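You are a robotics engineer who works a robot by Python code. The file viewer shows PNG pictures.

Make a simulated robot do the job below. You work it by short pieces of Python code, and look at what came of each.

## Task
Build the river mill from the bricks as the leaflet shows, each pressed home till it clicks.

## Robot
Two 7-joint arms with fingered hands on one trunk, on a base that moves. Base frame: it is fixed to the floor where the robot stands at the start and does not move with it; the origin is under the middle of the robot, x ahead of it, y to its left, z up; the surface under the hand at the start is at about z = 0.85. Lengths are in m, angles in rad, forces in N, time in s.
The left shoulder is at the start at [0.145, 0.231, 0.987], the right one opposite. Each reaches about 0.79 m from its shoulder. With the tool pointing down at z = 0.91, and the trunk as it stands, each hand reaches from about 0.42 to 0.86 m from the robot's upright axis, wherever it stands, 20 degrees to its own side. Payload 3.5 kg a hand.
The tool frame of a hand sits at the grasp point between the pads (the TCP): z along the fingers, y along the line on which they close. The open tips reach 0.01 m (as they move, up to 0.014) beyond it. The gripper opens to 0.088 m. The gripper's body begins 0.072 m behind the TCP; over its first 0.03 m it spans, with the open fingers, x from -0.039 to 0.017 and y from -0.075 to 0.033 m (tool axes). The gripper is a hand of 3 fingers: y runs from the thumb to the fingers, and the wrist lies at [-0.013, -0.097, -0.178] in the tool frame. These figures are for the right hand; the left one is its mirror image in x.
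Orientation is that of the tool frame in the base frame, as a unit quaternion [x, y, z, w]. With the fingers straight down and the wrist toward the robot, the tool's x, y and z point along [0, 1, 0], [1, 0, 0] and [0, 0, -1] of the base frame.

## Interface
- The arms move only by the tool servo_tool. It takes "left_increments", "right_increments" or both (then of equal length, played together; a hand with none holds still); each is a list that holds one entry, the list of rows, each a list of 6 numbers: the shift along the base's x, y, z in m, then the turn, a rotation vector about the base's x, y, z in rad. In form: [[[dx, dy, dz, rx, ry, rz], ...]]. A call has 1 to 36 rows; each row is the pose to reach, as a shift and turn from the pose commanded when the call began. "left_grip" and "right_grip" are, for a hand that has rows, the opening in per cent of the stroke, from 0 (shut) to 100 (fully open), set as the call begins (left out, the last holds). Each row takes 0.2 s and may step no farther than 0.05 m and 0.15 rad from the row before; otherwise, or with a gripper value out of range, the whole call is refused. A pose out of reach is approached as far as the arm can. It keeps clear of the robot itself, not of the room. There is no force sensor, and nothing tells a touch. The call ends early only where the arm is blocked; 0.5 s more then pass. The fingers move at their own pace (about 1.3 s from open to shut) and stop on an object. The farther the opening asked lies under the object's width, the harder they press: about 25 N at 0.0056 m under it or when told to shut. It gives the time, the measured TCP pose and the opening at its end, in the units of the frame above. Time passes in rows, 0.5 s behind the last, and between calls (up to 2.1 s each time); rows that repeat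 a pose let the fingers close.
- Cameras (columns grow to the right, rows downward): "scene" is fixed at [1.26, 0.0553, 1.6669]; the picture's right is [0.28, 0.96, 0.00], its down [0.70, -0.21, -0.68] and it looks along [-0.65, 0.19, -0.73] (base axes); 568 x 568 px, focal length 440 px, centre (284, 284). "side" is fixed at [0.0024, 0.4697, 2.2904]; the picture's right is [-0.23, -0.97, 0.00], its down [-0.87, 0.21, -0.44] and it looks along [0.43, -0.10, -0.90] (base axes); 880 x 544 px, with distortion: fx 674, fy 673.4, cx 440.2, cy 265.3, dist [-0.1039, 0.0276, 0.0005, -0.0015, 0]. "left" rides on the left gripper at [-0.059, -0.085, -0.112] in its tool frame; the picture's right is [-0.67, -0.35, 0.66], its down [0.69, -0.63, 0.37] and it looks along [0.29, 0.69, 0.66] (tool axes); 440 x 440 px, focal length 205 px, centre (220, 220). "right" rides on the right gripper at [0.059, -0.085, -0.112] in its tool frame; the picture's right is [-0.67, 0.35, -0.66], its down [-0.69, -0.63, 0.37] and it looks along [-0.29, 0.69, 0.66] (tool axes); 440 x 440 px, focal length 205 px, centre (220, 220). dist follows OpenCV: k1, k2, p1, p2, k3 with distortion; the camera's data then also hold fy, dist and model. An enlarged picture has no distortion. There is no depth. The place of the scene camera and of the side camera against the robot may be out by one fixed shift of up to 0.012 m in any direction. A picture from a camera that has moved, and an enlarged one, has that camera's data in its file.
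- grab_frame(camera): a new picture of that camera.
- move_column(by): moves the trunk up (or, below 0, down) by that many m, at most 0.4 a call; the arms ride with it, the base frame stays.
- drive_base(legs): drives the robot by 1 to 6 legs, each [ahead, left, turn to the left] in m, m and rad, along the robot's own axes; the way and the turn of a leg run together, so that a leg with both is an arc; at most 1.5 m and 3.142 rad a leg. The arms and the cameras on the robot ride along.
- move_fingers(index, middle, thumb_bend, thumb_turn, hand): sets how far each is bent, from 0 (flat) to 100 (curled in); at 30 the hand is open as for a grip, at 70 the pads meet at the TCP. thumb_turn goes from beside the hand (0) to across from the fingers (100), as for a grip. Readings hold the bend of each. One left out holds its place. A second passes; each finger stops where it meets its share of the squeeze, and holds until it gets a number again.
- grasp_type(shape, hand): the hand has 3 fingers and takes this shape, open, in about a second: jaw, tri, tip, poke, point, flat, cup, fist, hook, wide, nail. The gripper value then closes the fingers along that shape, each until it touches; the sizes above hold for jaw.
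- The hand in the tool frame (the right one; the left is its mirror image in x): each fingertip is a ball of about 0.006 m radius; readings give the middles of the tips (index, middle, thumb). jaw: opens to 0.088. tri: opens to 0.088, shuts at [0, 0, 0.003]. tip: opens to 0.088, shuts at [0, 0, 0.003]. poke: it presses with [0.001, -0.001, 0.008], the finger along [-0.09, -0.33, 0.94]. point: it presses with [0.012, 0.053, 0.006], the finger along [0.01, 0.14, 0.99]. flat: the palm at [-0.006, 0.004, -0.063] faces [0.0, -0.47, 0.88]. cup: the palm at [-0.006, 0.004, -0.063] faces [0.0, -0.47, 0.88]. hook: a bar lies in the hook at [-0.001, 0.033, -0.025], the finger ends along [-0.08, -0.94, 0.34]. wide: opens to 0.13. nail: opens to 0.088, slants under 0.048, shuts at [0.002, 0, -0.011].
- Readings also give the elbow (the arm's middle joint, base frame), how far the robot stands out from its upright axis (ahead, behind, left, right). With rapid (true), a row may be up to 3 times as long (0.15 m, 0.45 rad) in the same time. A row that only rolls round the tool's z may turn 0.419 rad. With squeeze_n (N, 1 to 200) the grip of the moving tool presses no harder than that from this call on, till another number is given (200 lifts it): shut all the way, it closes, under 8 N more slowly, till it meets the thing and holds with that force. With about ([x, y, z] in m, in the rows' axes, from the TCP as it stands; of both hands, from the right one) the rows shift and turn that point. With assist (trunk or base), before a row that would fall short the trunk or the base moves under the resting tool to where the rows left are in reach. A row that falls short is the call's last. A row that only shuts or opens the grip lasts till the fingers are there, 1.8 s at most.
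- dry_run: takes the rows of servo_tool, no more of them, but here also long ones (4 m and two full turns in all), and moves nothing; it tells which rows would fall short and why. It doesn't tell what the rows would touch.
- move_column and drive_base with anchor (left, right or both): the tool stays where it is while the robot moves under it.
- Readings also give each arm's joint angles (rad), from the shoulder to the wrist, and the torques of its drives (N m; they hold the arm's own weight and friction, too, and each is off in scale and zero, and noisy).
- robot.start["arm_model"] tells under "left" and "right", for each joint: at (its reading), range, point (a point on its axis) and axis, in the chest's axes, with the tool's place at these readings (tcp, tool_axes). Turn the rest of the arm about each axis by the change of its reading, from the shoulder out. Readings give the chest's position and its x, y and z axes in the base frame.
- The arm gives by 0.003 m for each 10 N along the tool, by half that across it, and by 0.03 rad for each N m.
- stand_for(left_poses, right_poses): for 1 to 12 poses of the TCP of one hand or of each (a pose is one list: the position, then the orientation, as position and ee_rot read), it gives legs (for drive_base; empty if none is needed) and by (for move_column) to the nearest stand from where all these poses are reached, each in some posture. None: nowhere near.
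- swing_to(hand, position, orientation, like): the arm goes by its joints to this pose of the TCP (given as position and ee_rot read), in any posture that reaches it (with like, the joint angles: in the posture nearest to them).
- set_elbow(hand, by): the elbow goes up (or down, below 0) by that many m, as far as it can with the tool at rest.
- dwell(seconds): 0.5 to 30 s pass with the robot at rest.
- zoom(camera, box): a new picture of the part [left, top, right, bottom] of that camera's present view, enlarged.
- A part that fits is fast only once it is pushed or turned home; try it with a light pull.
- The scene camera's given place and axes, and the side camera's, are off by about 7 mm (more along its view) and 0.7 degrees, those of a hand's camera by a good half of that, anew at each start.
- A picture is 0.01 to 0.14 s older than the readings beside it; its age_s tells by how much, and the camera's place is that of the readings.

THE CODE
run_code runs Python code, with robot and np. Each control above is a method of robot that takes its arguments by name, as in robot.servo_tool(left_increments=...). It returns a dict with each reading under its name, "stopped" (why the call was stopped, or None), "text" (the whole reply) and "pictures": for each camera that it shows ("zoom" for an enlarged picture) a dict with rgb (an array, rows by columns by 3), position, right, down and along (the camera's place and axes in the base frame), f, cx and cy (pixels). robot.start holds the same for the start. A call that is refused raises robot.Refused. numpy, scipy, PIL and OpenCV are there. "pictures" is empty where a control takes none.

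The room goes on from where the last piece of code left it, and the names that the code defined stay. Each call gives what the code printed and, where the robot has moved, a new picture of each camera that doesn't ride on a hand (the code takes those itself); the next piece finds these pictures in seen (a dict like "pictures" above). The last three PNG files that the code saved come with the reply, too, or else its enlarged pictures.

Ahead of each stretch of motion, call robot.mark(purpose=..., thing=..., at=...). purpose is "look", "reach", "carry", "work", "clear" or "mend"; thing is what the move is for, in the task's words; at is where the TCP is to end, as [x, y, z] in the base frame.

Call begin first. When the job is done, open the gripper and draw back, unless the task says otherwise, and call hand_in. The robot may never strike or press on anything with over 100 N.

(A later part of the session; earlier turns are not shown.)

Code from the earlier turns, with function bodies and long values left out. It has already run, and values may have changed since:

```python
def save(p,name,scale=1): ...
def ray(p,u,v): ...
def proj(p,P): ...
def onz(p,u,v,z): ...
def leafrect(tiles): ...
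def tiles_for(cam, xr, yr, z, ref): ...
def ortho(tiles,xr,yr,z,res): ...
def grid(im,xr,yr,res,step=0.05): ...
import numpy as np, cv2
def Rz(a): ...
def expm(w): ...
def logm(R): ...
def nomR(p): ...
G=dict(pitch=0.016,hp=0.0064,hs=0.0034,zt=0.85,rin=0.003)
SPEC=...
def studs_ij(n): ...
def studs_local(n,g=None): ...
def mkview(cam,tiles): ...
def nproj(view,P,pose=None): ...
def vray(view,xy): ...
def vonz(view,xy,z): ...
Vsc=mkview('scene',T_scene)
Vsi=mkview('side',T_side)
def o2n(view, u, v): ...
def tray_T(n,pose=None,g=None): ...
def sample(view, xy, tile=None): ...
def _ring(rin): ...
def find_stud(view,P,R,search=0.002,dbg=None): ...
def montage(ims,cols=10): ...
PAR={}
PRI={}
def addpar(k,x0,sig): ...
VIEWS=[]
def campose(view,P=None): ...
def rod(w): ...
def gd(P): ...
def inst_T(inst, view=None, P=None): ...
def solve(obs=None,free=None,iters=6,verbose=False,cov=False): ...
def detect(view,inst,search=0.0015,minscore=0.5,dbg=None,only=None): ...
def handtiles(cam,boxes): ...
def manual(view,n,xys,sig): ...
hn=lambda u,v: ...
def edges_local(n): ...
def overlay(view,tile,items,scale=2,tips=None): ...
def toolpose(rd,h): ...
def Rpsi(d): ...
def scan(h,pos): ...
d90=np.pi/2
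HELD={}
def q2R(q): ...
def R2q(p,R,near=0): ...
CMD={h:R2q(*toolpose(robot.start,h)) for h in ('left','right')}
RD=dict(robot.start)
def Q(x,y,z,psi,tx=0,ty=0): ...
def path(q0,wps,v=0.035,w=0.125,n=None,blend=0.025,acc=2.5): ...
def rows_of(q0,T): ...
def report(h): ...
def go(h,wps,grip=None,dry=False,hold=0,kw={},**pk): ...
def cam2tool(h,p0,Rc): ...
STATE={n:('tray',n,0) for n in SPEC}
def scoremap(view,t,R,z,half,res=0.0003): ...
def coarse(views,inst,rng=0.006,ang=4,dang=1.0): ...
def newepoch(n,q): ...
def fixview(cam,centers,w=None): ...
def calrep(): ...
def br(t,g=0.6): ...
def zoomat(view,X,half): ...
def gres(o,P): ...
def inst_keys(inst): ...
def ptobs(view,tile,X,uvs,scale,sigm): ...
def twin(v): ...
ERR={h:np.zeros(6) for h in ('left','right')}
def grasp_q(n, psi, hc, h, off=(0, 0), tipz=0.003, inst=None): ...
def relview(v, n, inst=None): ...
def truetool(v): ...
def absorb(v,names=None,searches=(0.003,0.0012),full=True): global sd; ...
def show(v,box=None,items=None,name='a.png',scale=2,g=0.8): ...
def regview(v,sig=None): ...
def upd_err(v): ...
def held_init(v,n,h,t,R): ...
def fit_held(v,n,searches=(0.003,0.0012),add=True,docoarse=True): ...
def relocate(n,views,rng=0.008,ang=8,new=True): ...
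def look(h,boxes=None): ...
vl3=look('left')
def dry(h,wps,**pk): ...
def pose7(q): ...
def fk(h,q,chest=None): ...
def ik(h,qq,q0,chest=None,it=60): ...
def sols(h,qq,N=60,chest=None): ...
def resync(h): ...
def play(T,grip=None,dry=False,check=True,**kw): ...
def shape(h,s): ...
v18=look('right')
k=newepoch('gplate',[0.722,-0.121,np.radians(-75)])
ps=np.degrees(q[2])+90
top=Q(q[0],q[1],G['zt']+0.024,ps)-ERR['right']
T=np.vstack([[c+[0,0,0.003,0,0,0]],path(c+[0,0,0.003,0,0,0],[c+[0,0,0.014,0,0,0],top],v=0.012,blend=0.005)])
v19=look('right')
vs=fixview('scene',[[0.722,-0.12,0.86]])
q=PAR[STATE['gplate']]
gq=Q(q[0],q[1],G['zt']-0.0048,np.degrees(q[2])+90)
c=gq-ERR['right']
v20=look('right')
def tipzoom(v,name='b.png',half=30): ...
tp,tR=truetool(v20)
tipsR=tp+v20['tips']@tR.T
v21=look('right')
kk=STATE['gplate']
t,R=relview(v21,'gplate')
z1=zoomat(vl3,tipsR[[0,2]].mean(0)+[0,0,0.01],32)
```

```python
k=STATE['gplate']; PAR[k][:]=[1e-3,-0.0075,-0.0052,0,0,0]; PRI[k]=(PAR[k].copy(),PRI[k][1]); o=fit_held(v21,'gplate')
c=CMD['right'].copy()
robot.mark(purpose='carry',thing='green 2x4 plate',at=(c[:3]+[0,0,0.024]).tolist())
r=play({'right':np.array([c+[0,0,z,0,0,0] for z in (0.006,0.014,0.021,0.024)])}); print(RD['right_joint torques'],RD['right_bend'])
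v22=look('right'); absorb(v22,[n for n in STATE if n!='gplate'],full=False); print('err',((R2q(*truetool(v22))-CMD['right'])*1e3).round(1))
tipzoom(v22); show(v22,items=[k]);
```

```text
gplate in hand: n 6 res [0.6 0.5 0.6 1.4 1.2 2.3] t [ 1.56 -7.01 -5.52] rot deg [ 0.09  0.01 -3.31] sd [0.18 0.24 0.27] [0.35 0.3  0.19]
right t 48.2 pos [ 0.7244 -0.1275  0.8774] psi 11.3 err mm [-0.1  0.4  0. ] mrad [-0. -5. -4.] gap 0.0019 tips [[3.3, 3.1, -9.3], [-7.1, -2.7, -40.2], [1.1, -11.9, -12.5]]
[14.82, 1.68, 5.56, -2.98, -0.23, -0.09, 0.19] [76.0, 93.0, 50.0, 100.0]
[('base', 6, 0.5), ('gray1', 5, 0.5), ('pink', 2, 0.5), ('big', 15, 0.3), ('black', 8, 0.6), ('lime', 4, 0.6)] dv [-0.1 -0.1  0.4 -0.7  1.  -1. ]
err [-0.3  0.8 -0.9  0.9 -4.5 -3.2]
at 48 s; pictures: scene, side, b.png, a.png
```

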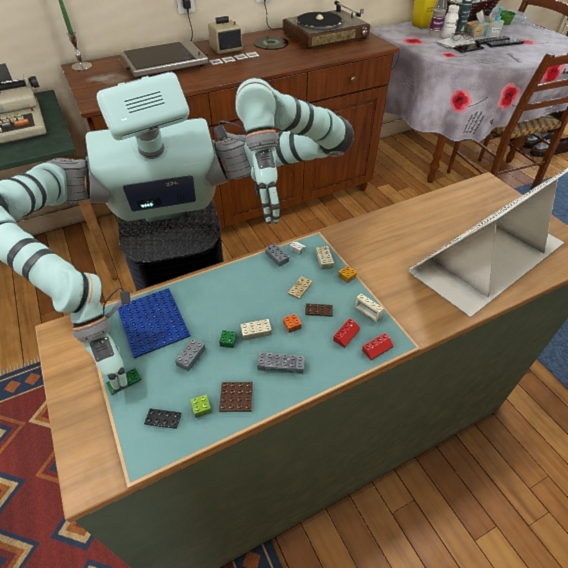

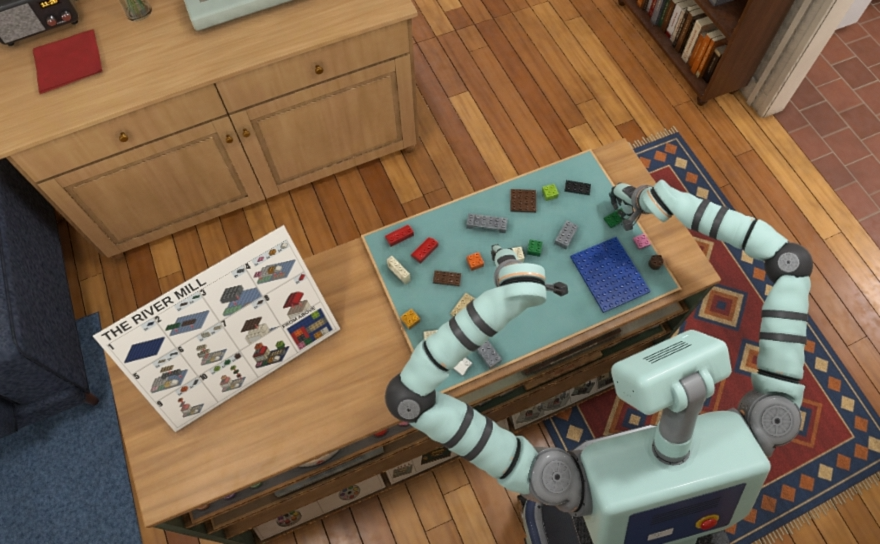

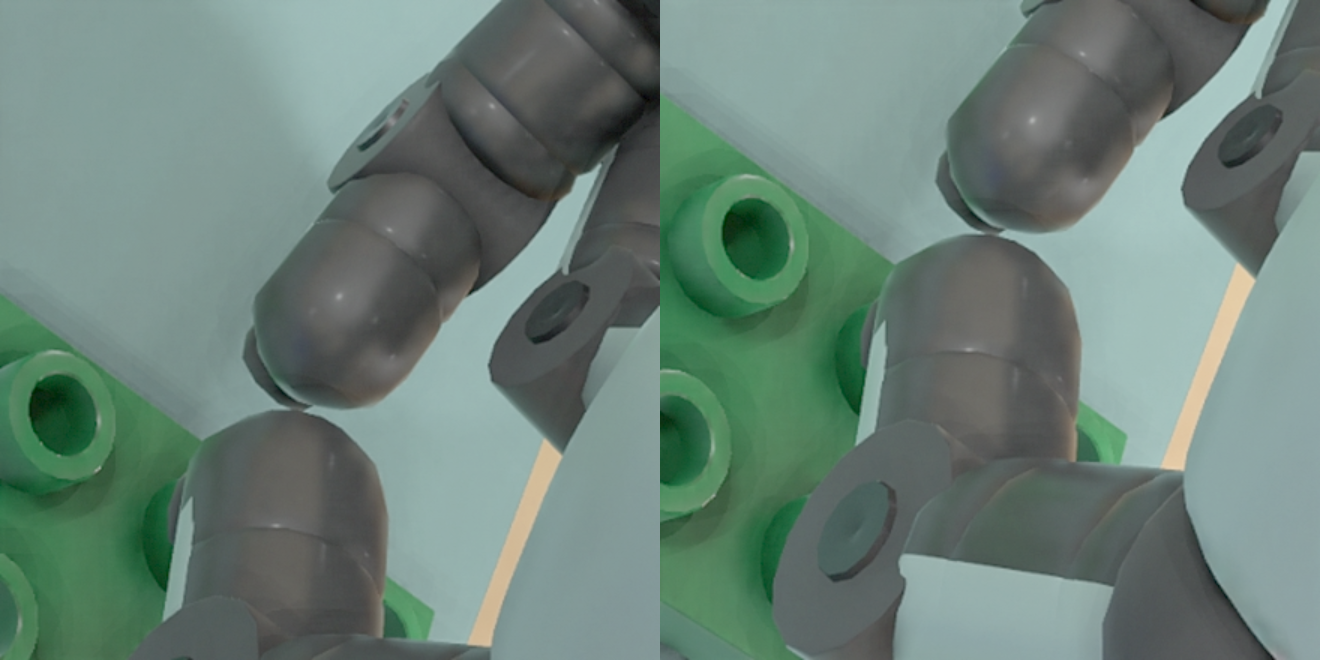

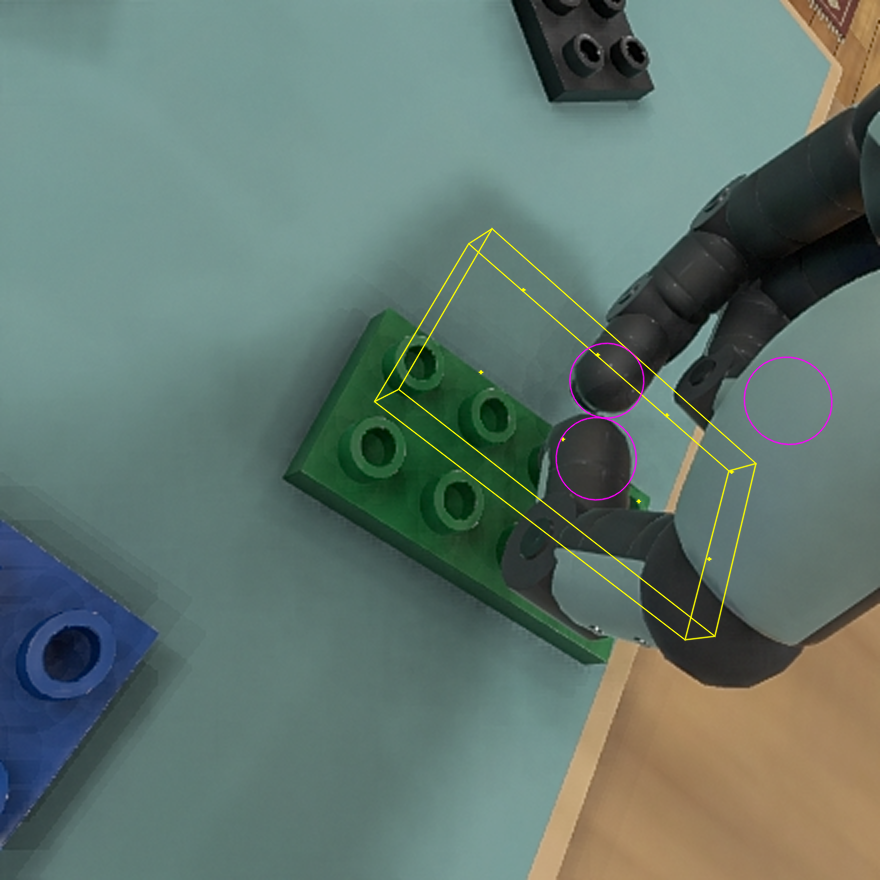

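```python
STATE['gplate']=kk; k=newepoch('gplate',PAR[kk]+[-0.007,-0.001,-0.06]); vs=fixview('scene',[[0.72,-0.128,0.86]]); relocate('gplate',[v22,vs],new=False)
q=PAR[k]; ERR['right']=np.array([-0.8,0.4,-1.3,0.9,-4.8,-3.5])*1e-3
gq=Q(q[0],q[1],G['zt']-0.0052,np.degrees(q[2])+90); c=gq-ERR['right']
robot.mark(purpose='mend',thing='green 2x4 plate',at=gq[:3].tolist())
T=path(CMD['right'],[c+[0,0,0.017,0,0,0]],n=5); T=np.vstack([T,path(T[-1],[c],v=0.009,acc=2)])
r=play({'right':T},{'right':46}); print(RD['right_joint torques'])
r=play({'right':np.array([c+[0,0,-0.001,0,0,0],c+[0,0,-0.002,0,0,0],c+[0,0,-0.002,0,0,0],c+[0,0,-0.002,0,0,0]])},{'right':0},squeeze_n=200); print(RD['right_joint torques'])
v23=look('right'); absorb(v23,[n for n in STATE if n!='gplate'],full=False); print('err',((R2q(*truetool(v23))-CMD['right'])*1e3).round(1))
kk=STATE['gplate']; t,R=relview(v23,'gplate'); t[1]=(v23['tips'][0,1]+v23['tips'][2,1])/2; held_init(v23,'gplate','right',t,R); o=fit_held(v23,'gplate')
t,R=relview(v23,'gplate'); print('tips in plate frame',((v23['tips']-t)@R*1e3).round(1),'plate z',inst_T(STATE['gplate'],v23)[0][2]-G['zt'])
tipzoom(v23)
z1=zoomat(vl3,[q[0],q[1],0.87],32); save(overlay(vl3,br(z1,0.7),[],2),'a.png')
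```

```text
gplate coarse [ 0.5159 -0.0006 -0.0045  0.1396] [('right', 4, np.float64(0.4)), ('scene', 3, np.float64(0.5))] [ 0.7131 -0.1282 -1.2562]
right t 50.3 pos [ 0.7143 -0.1278  0.8546] psi 17.8 err mm [0.4 0.8 0.6] mrad [ 4. -4. -7.] gap 0.0414 tips [[0.2, 25.8, -10.2], [-7.1, -2.7, -40.2], [1.3, -26.7, -12.3]]
[13.74, 0.93, 5.62, -2.62, -0.02, -0.12, 0.18]
right t 51.5 pos [ 0.7144 -0.1292  0.8545] psi 17.8 err mm [ 0.5 -0.6  2.5] mrad [ 5. -6. -7.] gap 0.0212 tips [[2.0, 15.1, -10.7], [-7.1, -2.7, -40.2], [0.3, -19.9, -10.7]]
[10.89, -0.19, 3.96, -1.53, 0.12, 0.23, 0.11]
[('base', 10, 0.5), ('gray1', 8, 0.4), ('pink', 2, 0.7), ('big', 8, 0.3), ('black', 3, 1.1), ('lime', 4, 0.4)] dv [ 0.4  1.3 -0.3  1.5 -0.6 -1.1]
err [-1.   0.1  0.9  4.4 -2.9 -7.7]
Traceback (most recent call last):
  File "code51", line 10, in <module>
    kk=STATE['gplate']; t,R=relview(v23,'gplate'); t[1]=(v23['tips'][0,1]+v23['tips'][2,1])/2; held_init(v23,'gplate','right',t,R); o=fit_held(v23,'gplate')
                                                                                                                                      ~~~~~~~~^^^^^^^^^^^^^^
  File "code22", line 22, in fit_held
    o=detect(v,k,s); s_=solve([o],free=lambda kk:kk==k,iters=10)
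                        ~~~~~^^^^^^^^^^^^^^^^^^^^^^^^^^^^^^^^^^^
  File "code10", line 41, in solve
    for k in okeys(o):
             ~~~~~^^^
  File "code10", line 39, in okeys
    def okeys(o): return [('cal',VIEWS[o['view']]['cam']),('dv',o['view']),'G']+inst_keys(o['inst'])
                                       ~^^^^^^^^
TypeError: 'NoneType' object is not subscriptable
at 51 s; pictures: scene, side, 543_zoom.png, 544_zoom.png, 545_zoom.png
```

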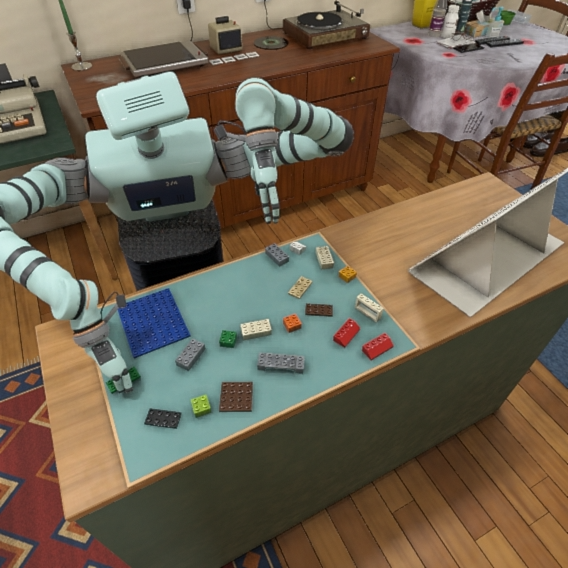

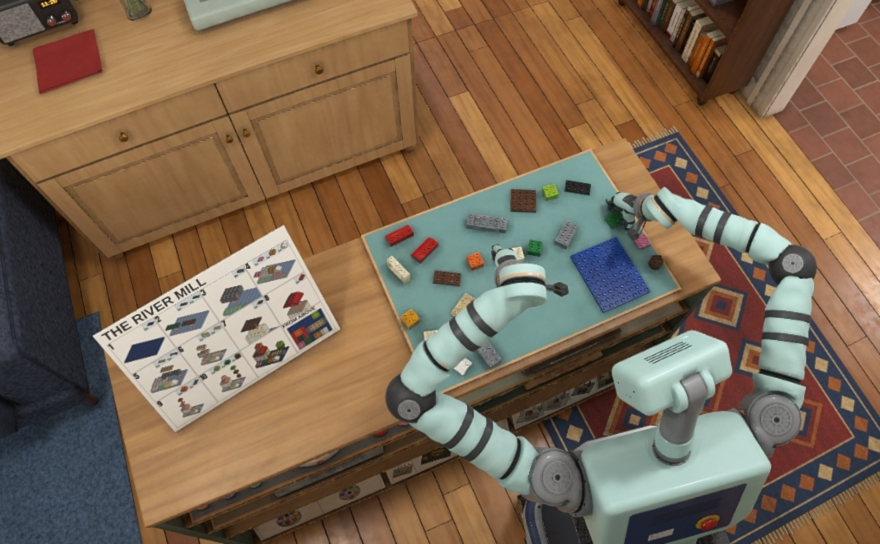

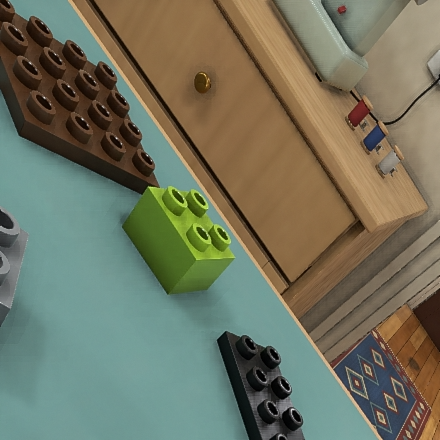

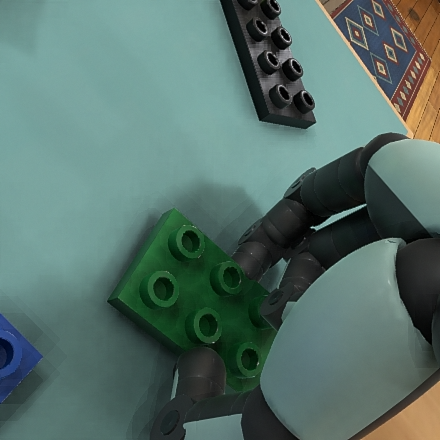

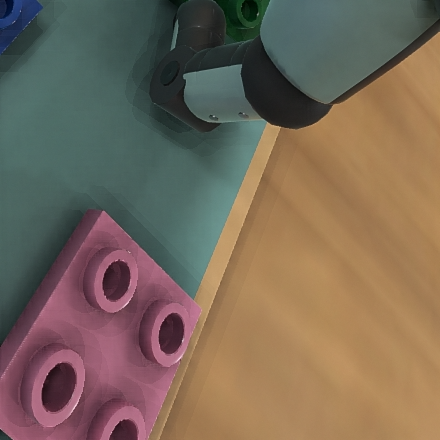

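```python
tipzoom(v23,half=36)
z1=zoomat(vl3,[q[0],q[1],0.87],32); save(overlay(vl3,br(z1,0.7),[kk],2),'a.png')
z2=zoomat(Vsc,[q[0],q[1],0.865],30); save(overlay(Vsc,br(z2,0.7),[kk],1.6),'c.png')
```

```text
at 51 s; pictures: b.png, a.png, c.png
```

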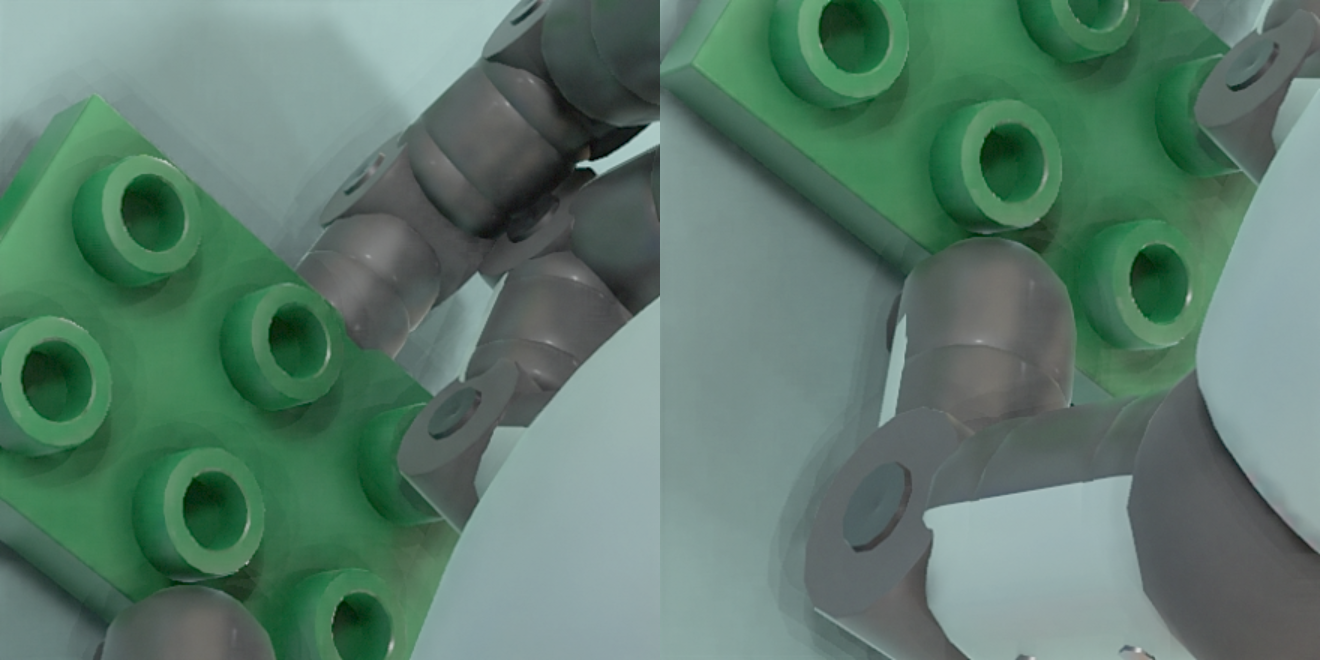

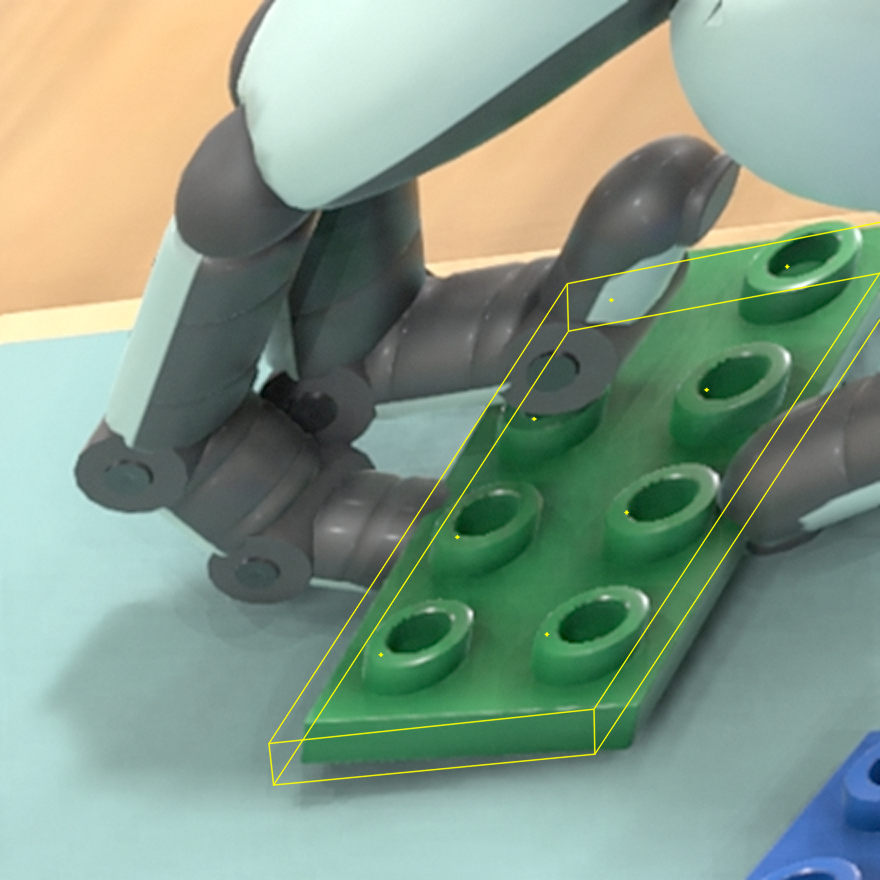

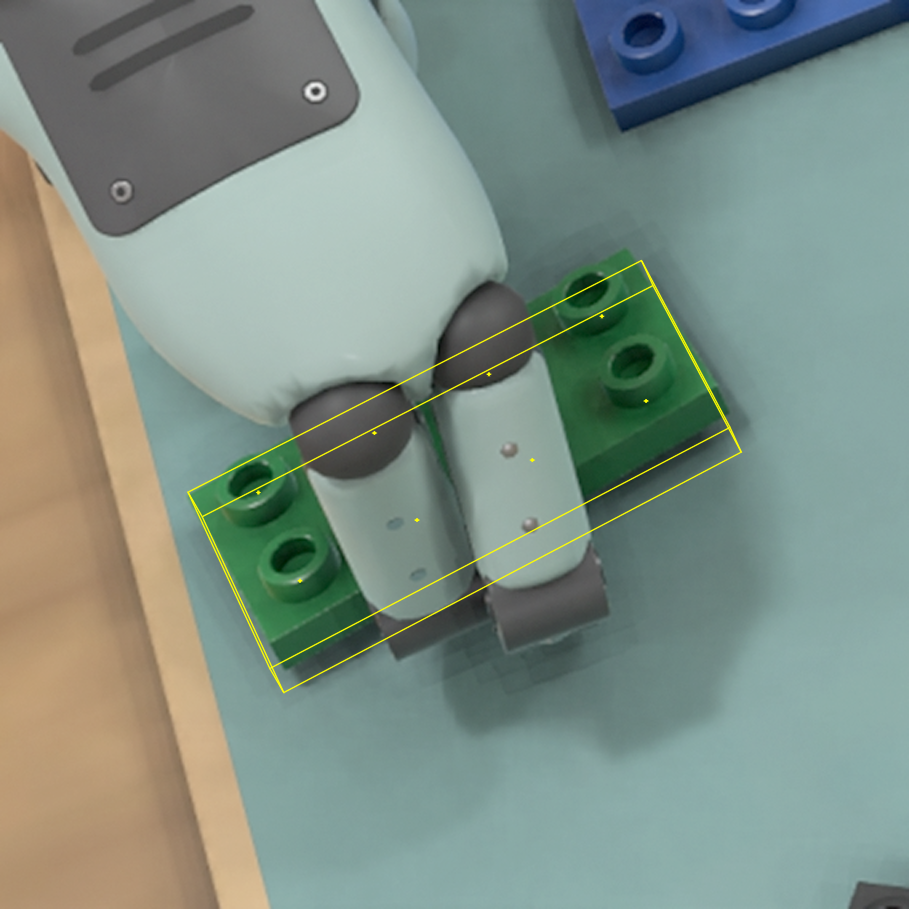

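```python
def ring_search(views,k,dxs,verbose=True):
    # multi-start search over tilt/height offsets of a held part; picks the start with most stud hits
    base=PAR[k].copy(); best=None
    for d in dxs:
        PAR[k][:]=base+d; b=coarse(views,k,0.005,8,2)
        if best is None or b[0]>best[0][0]: best=(b,d)
    b,d=best; PAR[k][:]=base+d; R=rod(PAR[k][3:])@HELD[k][1]; PAR[k][:3]+=R@[b[1],b[2],0]; PAR[k][3:]=logm(R@Rz(b[3])@HELD[k][1].T)
    if verbose: print('search',np.round(b,4),np.round(d,3))
def fit_multi(views,n,searches=(0.003,0.002,0.001)):
    k=STATE[n]
    for s in searches:
        ob=[o for V in views for o in [detect(V,k,s)] if o]
        if not ob: print('no studs found'); return None
        s_=solve(ob,free=lambda kk:kk==k,iters=10)
    print(n,'in hand',[(VIEWS[o['view']]['cam'],len(o['idx']),float(np.abs(gres(o,PAR)).max().round(1))) for o in ob],'t',(PAR[k][:3]*1e3).round(2),'rot deg',np.degrees(PAR[k][3:]).round(2),'sd',(s_[k][:3]*1e3).round(2),np.degrees(s_[k][3:]).round(2))
    return ob
def withfixed(v,c,cams=('scene',)):
    out=[v]
    for cam in cams:
        V=fixview(cam,[c]); V['tool']={v['cam']:truetool(v)}; out.append(V)
    return out
k=STATE['gplate']; PAR[k][:]=PRI[k][0]
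vv=withfixed(v23,[q[0],q[1],0.865])
ring_search(vv,k,[np.array([0,0,-z,a,0,0]) for z in (0,0.001,0.002,0.003) for a in (-0.15,-0.08,0,0.08)])
fit_multi(vv,'gplate'); t,R=relview(v23,'gplate'); print('tips in plate frame',((v23['tips']-t)@R*1e3).round(1),'plate z',inst_T(STATE['gplate'],v23)[0][2]-G['zt'])
c=CMD['right'].copy()
robot.mark(purpose='carry',thing='green 2x4 plate',at=(c[:3]+[0,0,0.024]).tolist())
r=play({'right':np.array([c+[0,0,z,0,0,0] for z in (0.005,0.012,0.019,0.022)])}); print(RD['right_joint torques'],RD['right_bend'])
v24=look('right'); absorb(v24,[n for n in STATE if n!='gplate'],full=False); print('err',((R2q(*truetool(v24))-CMD['right'])*1e3).round(1))
tipzoom(v24); show(v24,items=[k]);
```

```text
search [ 7.001e-01 -3.000e-04  1.200e-03  6.980e-02] [ 0.     0.    -0.002 -0.15   0.     0.   ]
gplate in hand [('right', 5, 0.7), ('scene', 4, 1.6)] t [ 0.58 -1.28 -7.33] rot deg [-8.32  0.23 -3.32] sd [0.04 0.07 0.05] [0.31 0.14 0.1 ]
tips in plate frame [[ -0.4  16.8   0.9]
 [  7.7   2.9  32.8]
 [ -0.9 -17.9   6. ]] plate z 0.0023195372301230144
right t 52.8 pos [ 0.7146 -0.1279  0.873 ] psi 17.8 err mm [ 0.7  0.7 -1. ] mrad [ 4. -4. -7.] gap 0.0001 tips [[3.0, 2.4, -11.6], [-7.1, -2.7, -40.2], [1.1, -4.6, -12.1]]
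[13.88, 1.32, 5.8, -2.99, -0.19, -0.13, 0.17] [76.0, 93.0, 55.0, 100.0]
[('base', 10, 0.7), ('gray1', 8, 0.4), ('pink', 3, 0.7), ('big', 14, 0.4), ('black', 6, 0.8), ('lime', 4, 0.5)] dv [-0.2  0.6  0.2  1.  -0.3  0.2]
err [-0.6  1.1 -1.1  3.9 -1.7 -7.1]
at 53 s; pictures: scene, side, b.png, a.png
```

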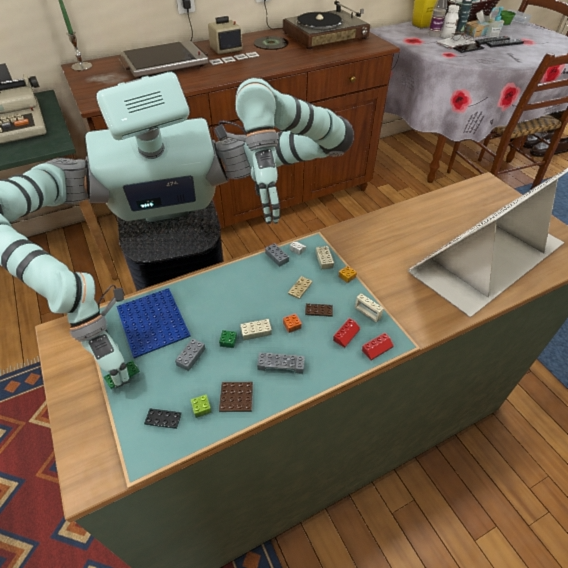

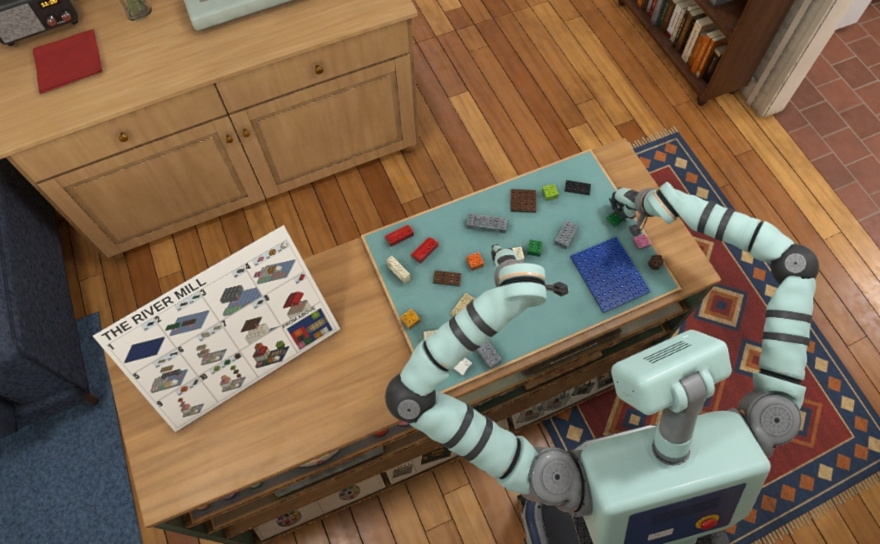

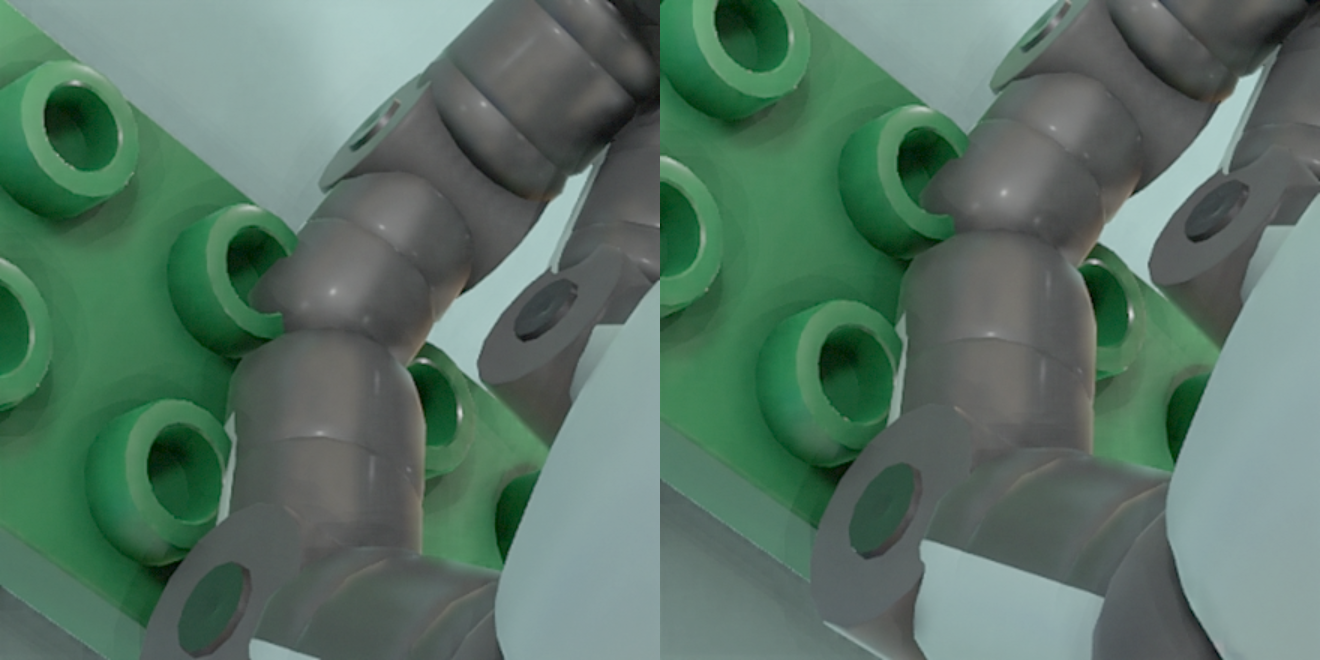

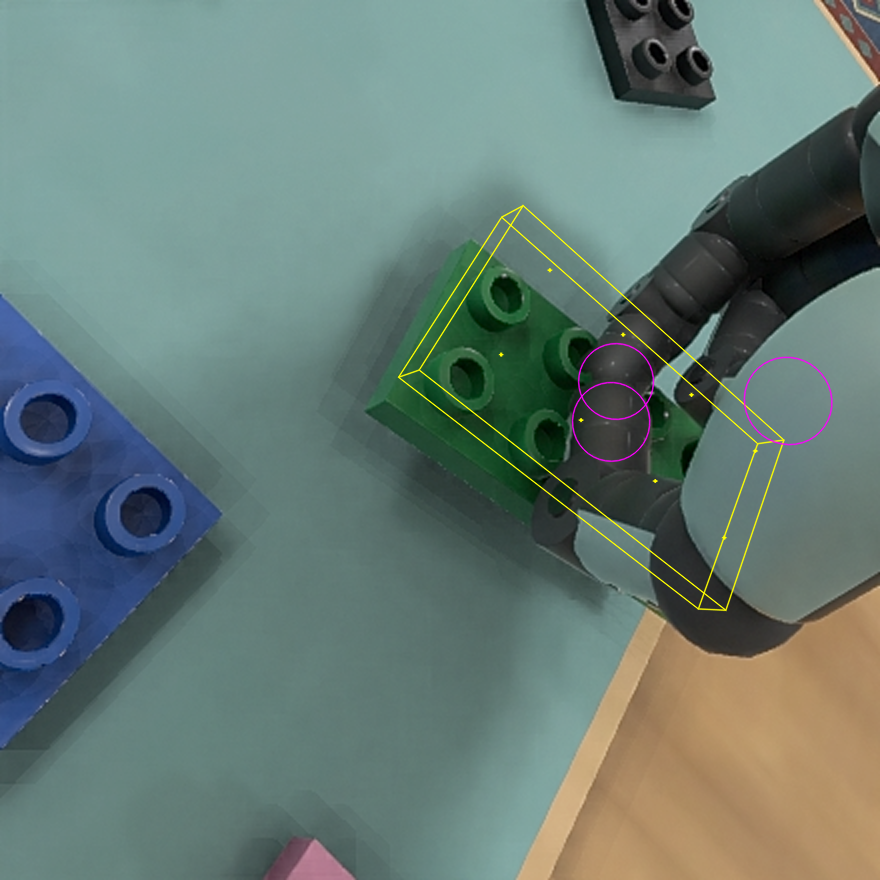

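```python
vv=withfixed(v24,[q[0],q[1],0.87],('scene','side'))
PAR[k][:]=[0.0006,-0.001,0.002,0,0,0]; PRI[k]=(PAR[k].copy(),PRI[k][1])
ring_search(vv[:2],k,[np.array([0,0,z,a,0,0]) for z in (-0.004,-0.002,0,0.002,0.004,0.006) for a in (-0.2,-0.1,0,0.1)])
fit_multi(vv,'gplate'); t,R=relview(v24,'gplate'); print('tips in plate frame',((v24['tips']-t)@R*1e3).round(1),'plate z',inst_T(STATE['gplate'],v24)[0][2]-G['zt'])
z1=zoomat(vl3,[q[0],q[1],0.875],32); save(overlay(vl3,br(z1,0.7),[('gplate',inst_T(k,v24),(255,255,0))],2),'a.png')
z2=zoomat(Vsc,[q[0],q[1],0.87],30); save(overlay(Vsc,br(z2,0.7),[('gplate',inst_T(k,v24),(255,255,0))],1.6),'c.png')
```

```text
search [ 0.6271 -0.0012 -0.0048  0.1047] [ 0.     0.    -0.004  0.     0.     0.   ]
gplate in hand [('right', 3, 1.1), ('scene', 4, 1.2), ('side', 3, 0.6)] t [ 1.85 -5.98 -2.14] rot deg [ 0.72 -0.11 -5.22] sd [0.05 0.11 0.08] [0.37 0.22 0.14]
tips in plate frame [[-0.3  8.3  9.6]
 [ 9.4  2.  38. ]
 [ 0.9  1.2 10. ]] plate z 0.01718331985608368
at 53 s; pictures: a.png, c.png
```

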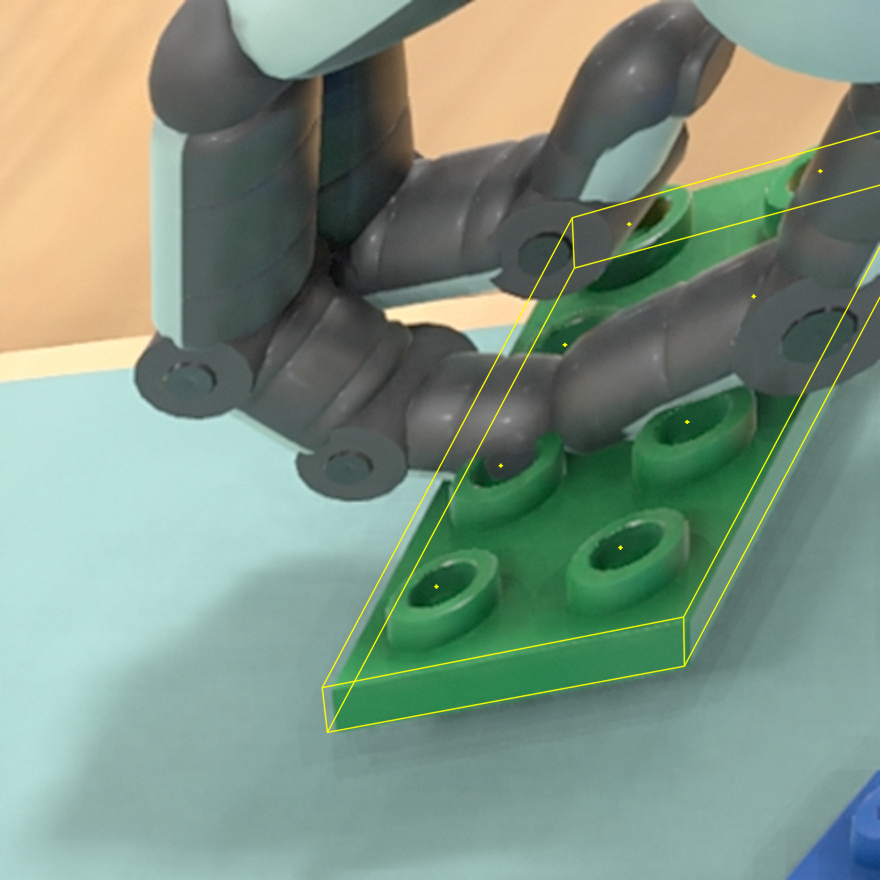

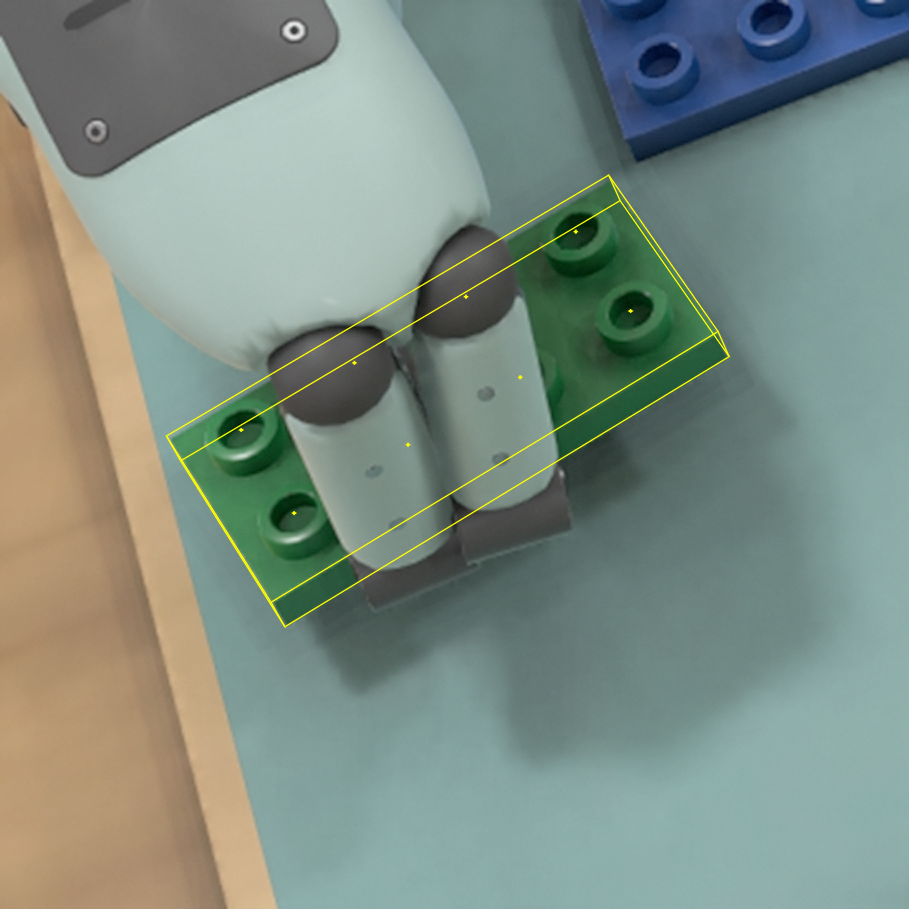

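```python
def bep(): return STATE['base'][2]
def target_T(n): return inst_T(('on',n,bep()))
def place_q(n,psi,dz=0.0):
    # true tool pose that puts the held part dz above home; psi picks among the part's symmetric turns
    k=STATE[n]; th=PAR[k][:3]; Rh=rod(PAR[k][3:])@HELD[k][1]; t,R=target_T(n); nx,ny,_,kind=SPEC[n]
    turns=[0] if kind=='slope' else [0,1,2,3] if nx==ny else [0,2]; best=None
    for m in turns:
        Rt=R@Rz(m*d90)@Rh.T; qq=R2q(t+[0,0,dz]-Rt@th,Rt,near=np.radians(psi)); e=abs(qq[5]-np.radians(psi))
        if best is None or e<best[0]: best=(e,qq,m)
    assert best[0]<0.9,best
    return best[1]
def offset(v,n):
    # held part against its home, in the base plate's axes
    t,R=inst_T(STATE[n],v); t0,R0_=target_T(n); Rb=inst_T(STATE['base'])[1]; M=Rb.T@R; yaw=np.degrees(np.arctan2(M[1,0],M[0,0])); yaw=(yaw+45)%90-45
    d=Rb.T@(t-t0); print(n,'off home: mm',(d*1e3).round(2),'yaw %.2f'%yaw,'lean deg',np.degrees(M[:2,2]).round(2)); return d,yaw,M[:2,2]
ERR['right']=np.array([-0.6,1.0,-1.2,3.5,-2,-5])*1e-3
pq=place_q('gplate',-79,0.011); c=pq-ERR['right']; print(pq,np.degrees(pq[5]))
robot.mark(purpose='carry',thing='green 2x4 plate',at=place_q('gplate',-79)[:3].tolist())
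a=CMD['right'].copy(); a[2]=0.895; b=c.copy(); b[2]=0.898
r=go('right',[a,b,c],v=0.025,w=0.12,blend=0.015)
v25=look('right'); absorb(v25,[n for n in STATE if n!='gplate'],full=True); print('err',(upd_err(v25)*1e3).round(1))
vv=withfixed(v25,pq[:3],('scene','side')); fit_multi(vv,'gplate'); offset(v25,'gplate')
def tgt(n): return (n,target_T(n),(0,255,255))
show(v25,items=[STATE['gplate'],tgt('gplate')]);
```

```text
[ 0.53180458 -0.12021631  0.8731861  -0.01075527 -0.0074458  -1.47741613] -84.64970903135456
right t 57.4 pos [ 0.5325 -0.1225  0.8741] psi -84.4 err mm [ 0.1 -1.3 -0.3] mrad [-5. -2. -0.] gap 0.0001 tips [[3.5, -2.0, -12.4], [-7.1, -2.7, -40.2], [1.2, 1.3, -14.6]]
[('base', 30, 0.6), ('pink', 4, 0.7), ('round', 4, 0.3)] dv [-0.6 -0.5  0.5  0.5  1.  -1.3]
after full: dv [-0.5 -0.4  0.4  0.3  1.2 -1.3]
err [-1.2 -0.1 -0.9 -1.7 -1.3  1.2]
gplate in hand [('right', 3, 0.9), ('scene', 3, 0.3), ('side', 1, 0.2)] t [ 1.75 -4.1  -3.71] rot deg [-0.36 -2.81 -8.29] sd [0.07 0.09 0.09] [0.44 0.18 0.11]
gplate off home: mm [-1.23 -2.59 12.92] yaw 3.37 lean deg [2.82 1.34]
at 57 s; pictures: scene, side, a.png
```

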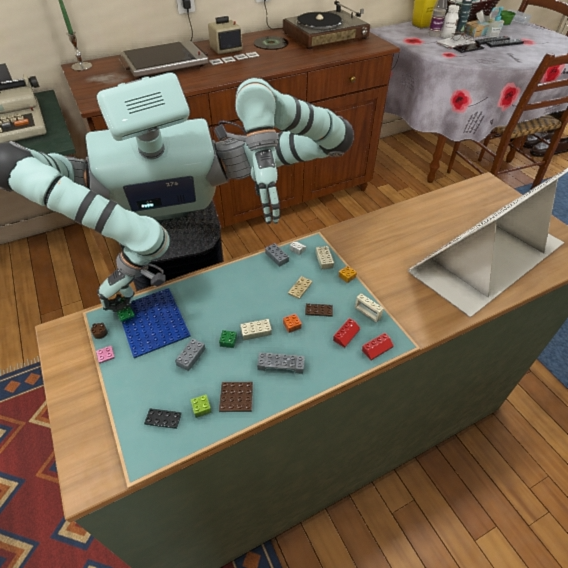

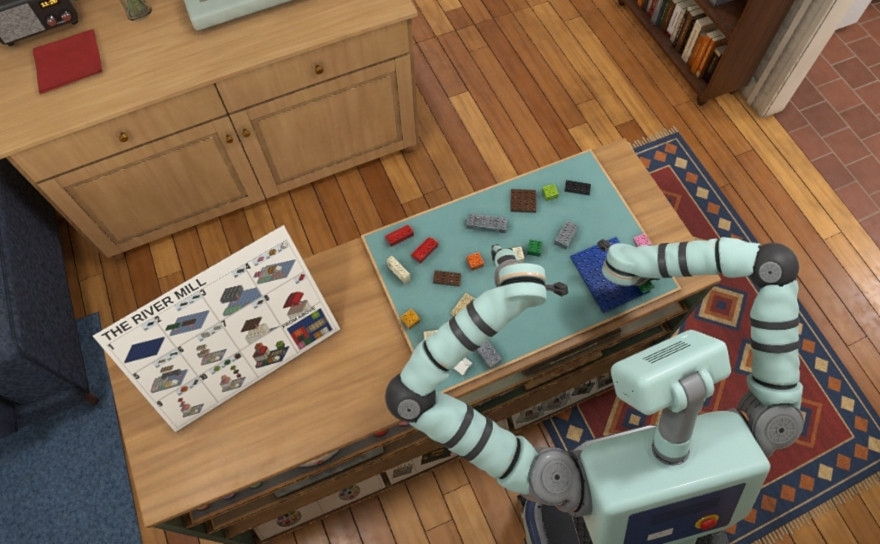

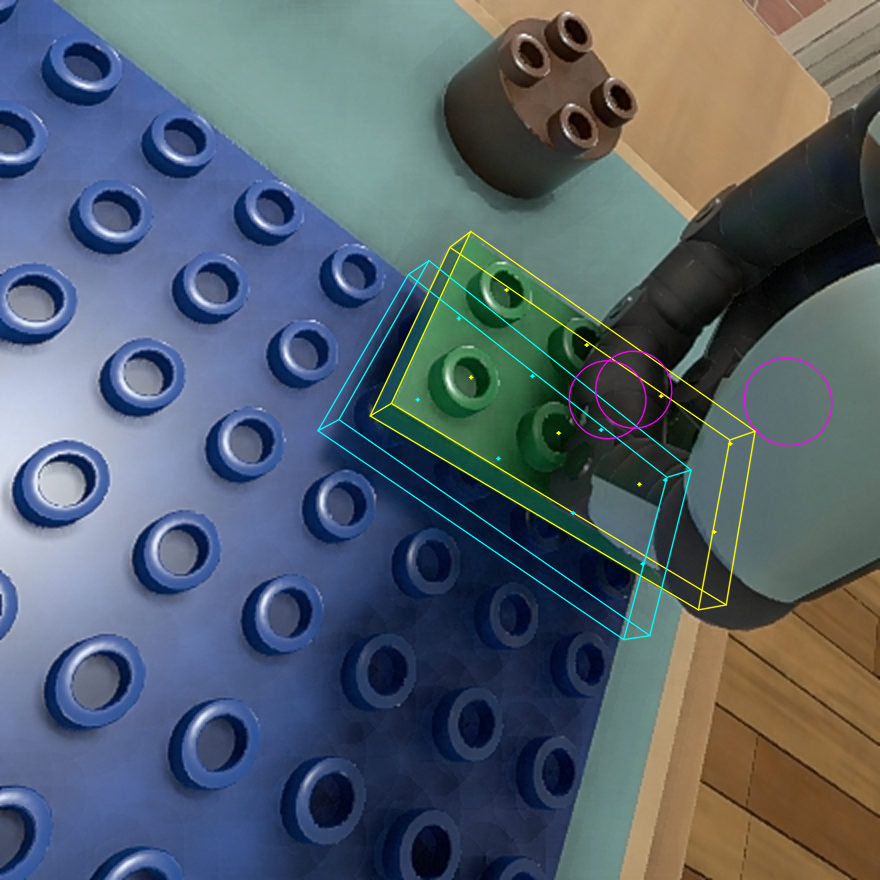

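```python
pq=place_q('gplate',-85,0.0052); c=pq-ERR['right']
r=go('right',[c],n=4)
v26=look('right'); absorb(v26,[n for n in STATE if n!='gplate'],full=False); print('err',(upd_err(v26)*1e3).round(1))
vv=withfixed(v26,pq[:3],('scene','side')); fit_multi(vv,'gplate'); offset(v26,'gplate')
show(v26,items=[STATE['gplate'],tgt('gplate')]);
z2=zoomat(Vsc,pq[:3],30); save(overlay(Vsc,br(z2,0.7),[('gplate',inst_T(k,v26),(255,255,0))],1.6),'c.png')
```

```text
right t 58.5 pos [ 0.5326 -0.1171  0.8663] psi -88.1 err mm [-0.4  1.1 -0.2] mrad [-6. -2. -5.] gap 0.0001 tips [[3.5, -2.0, -12.4], [-7.1, -2.7, -40.2], [1.2, 1.3, -14.6]]
[('base', 31, 0.7), ('pink', 4, 0.5), ('round', 4, 0.3)] dv [0.2 0.4 1.2 0.3 0.4 1.9]
err [-1.5  1.1 -0.9 -4.8 -3.3 -3.4]
gplate in hand [('right', 3, 0.8), ('scene', 3, 0.2), ('side', 2, 0.1)] t [ 1.72 -4.1  -3.69] rot deg [-0.29 -2.87 -8.26] sd [0.06 0.08 0.07] [0.37 0.17 0.1 ]
gplate off home: mm [-0.06  1.2   5.15] yaw -0.30 lean deg [-0.02  0.1 ]
at 58 s; pictures: scene, side, a.png, c.png
```

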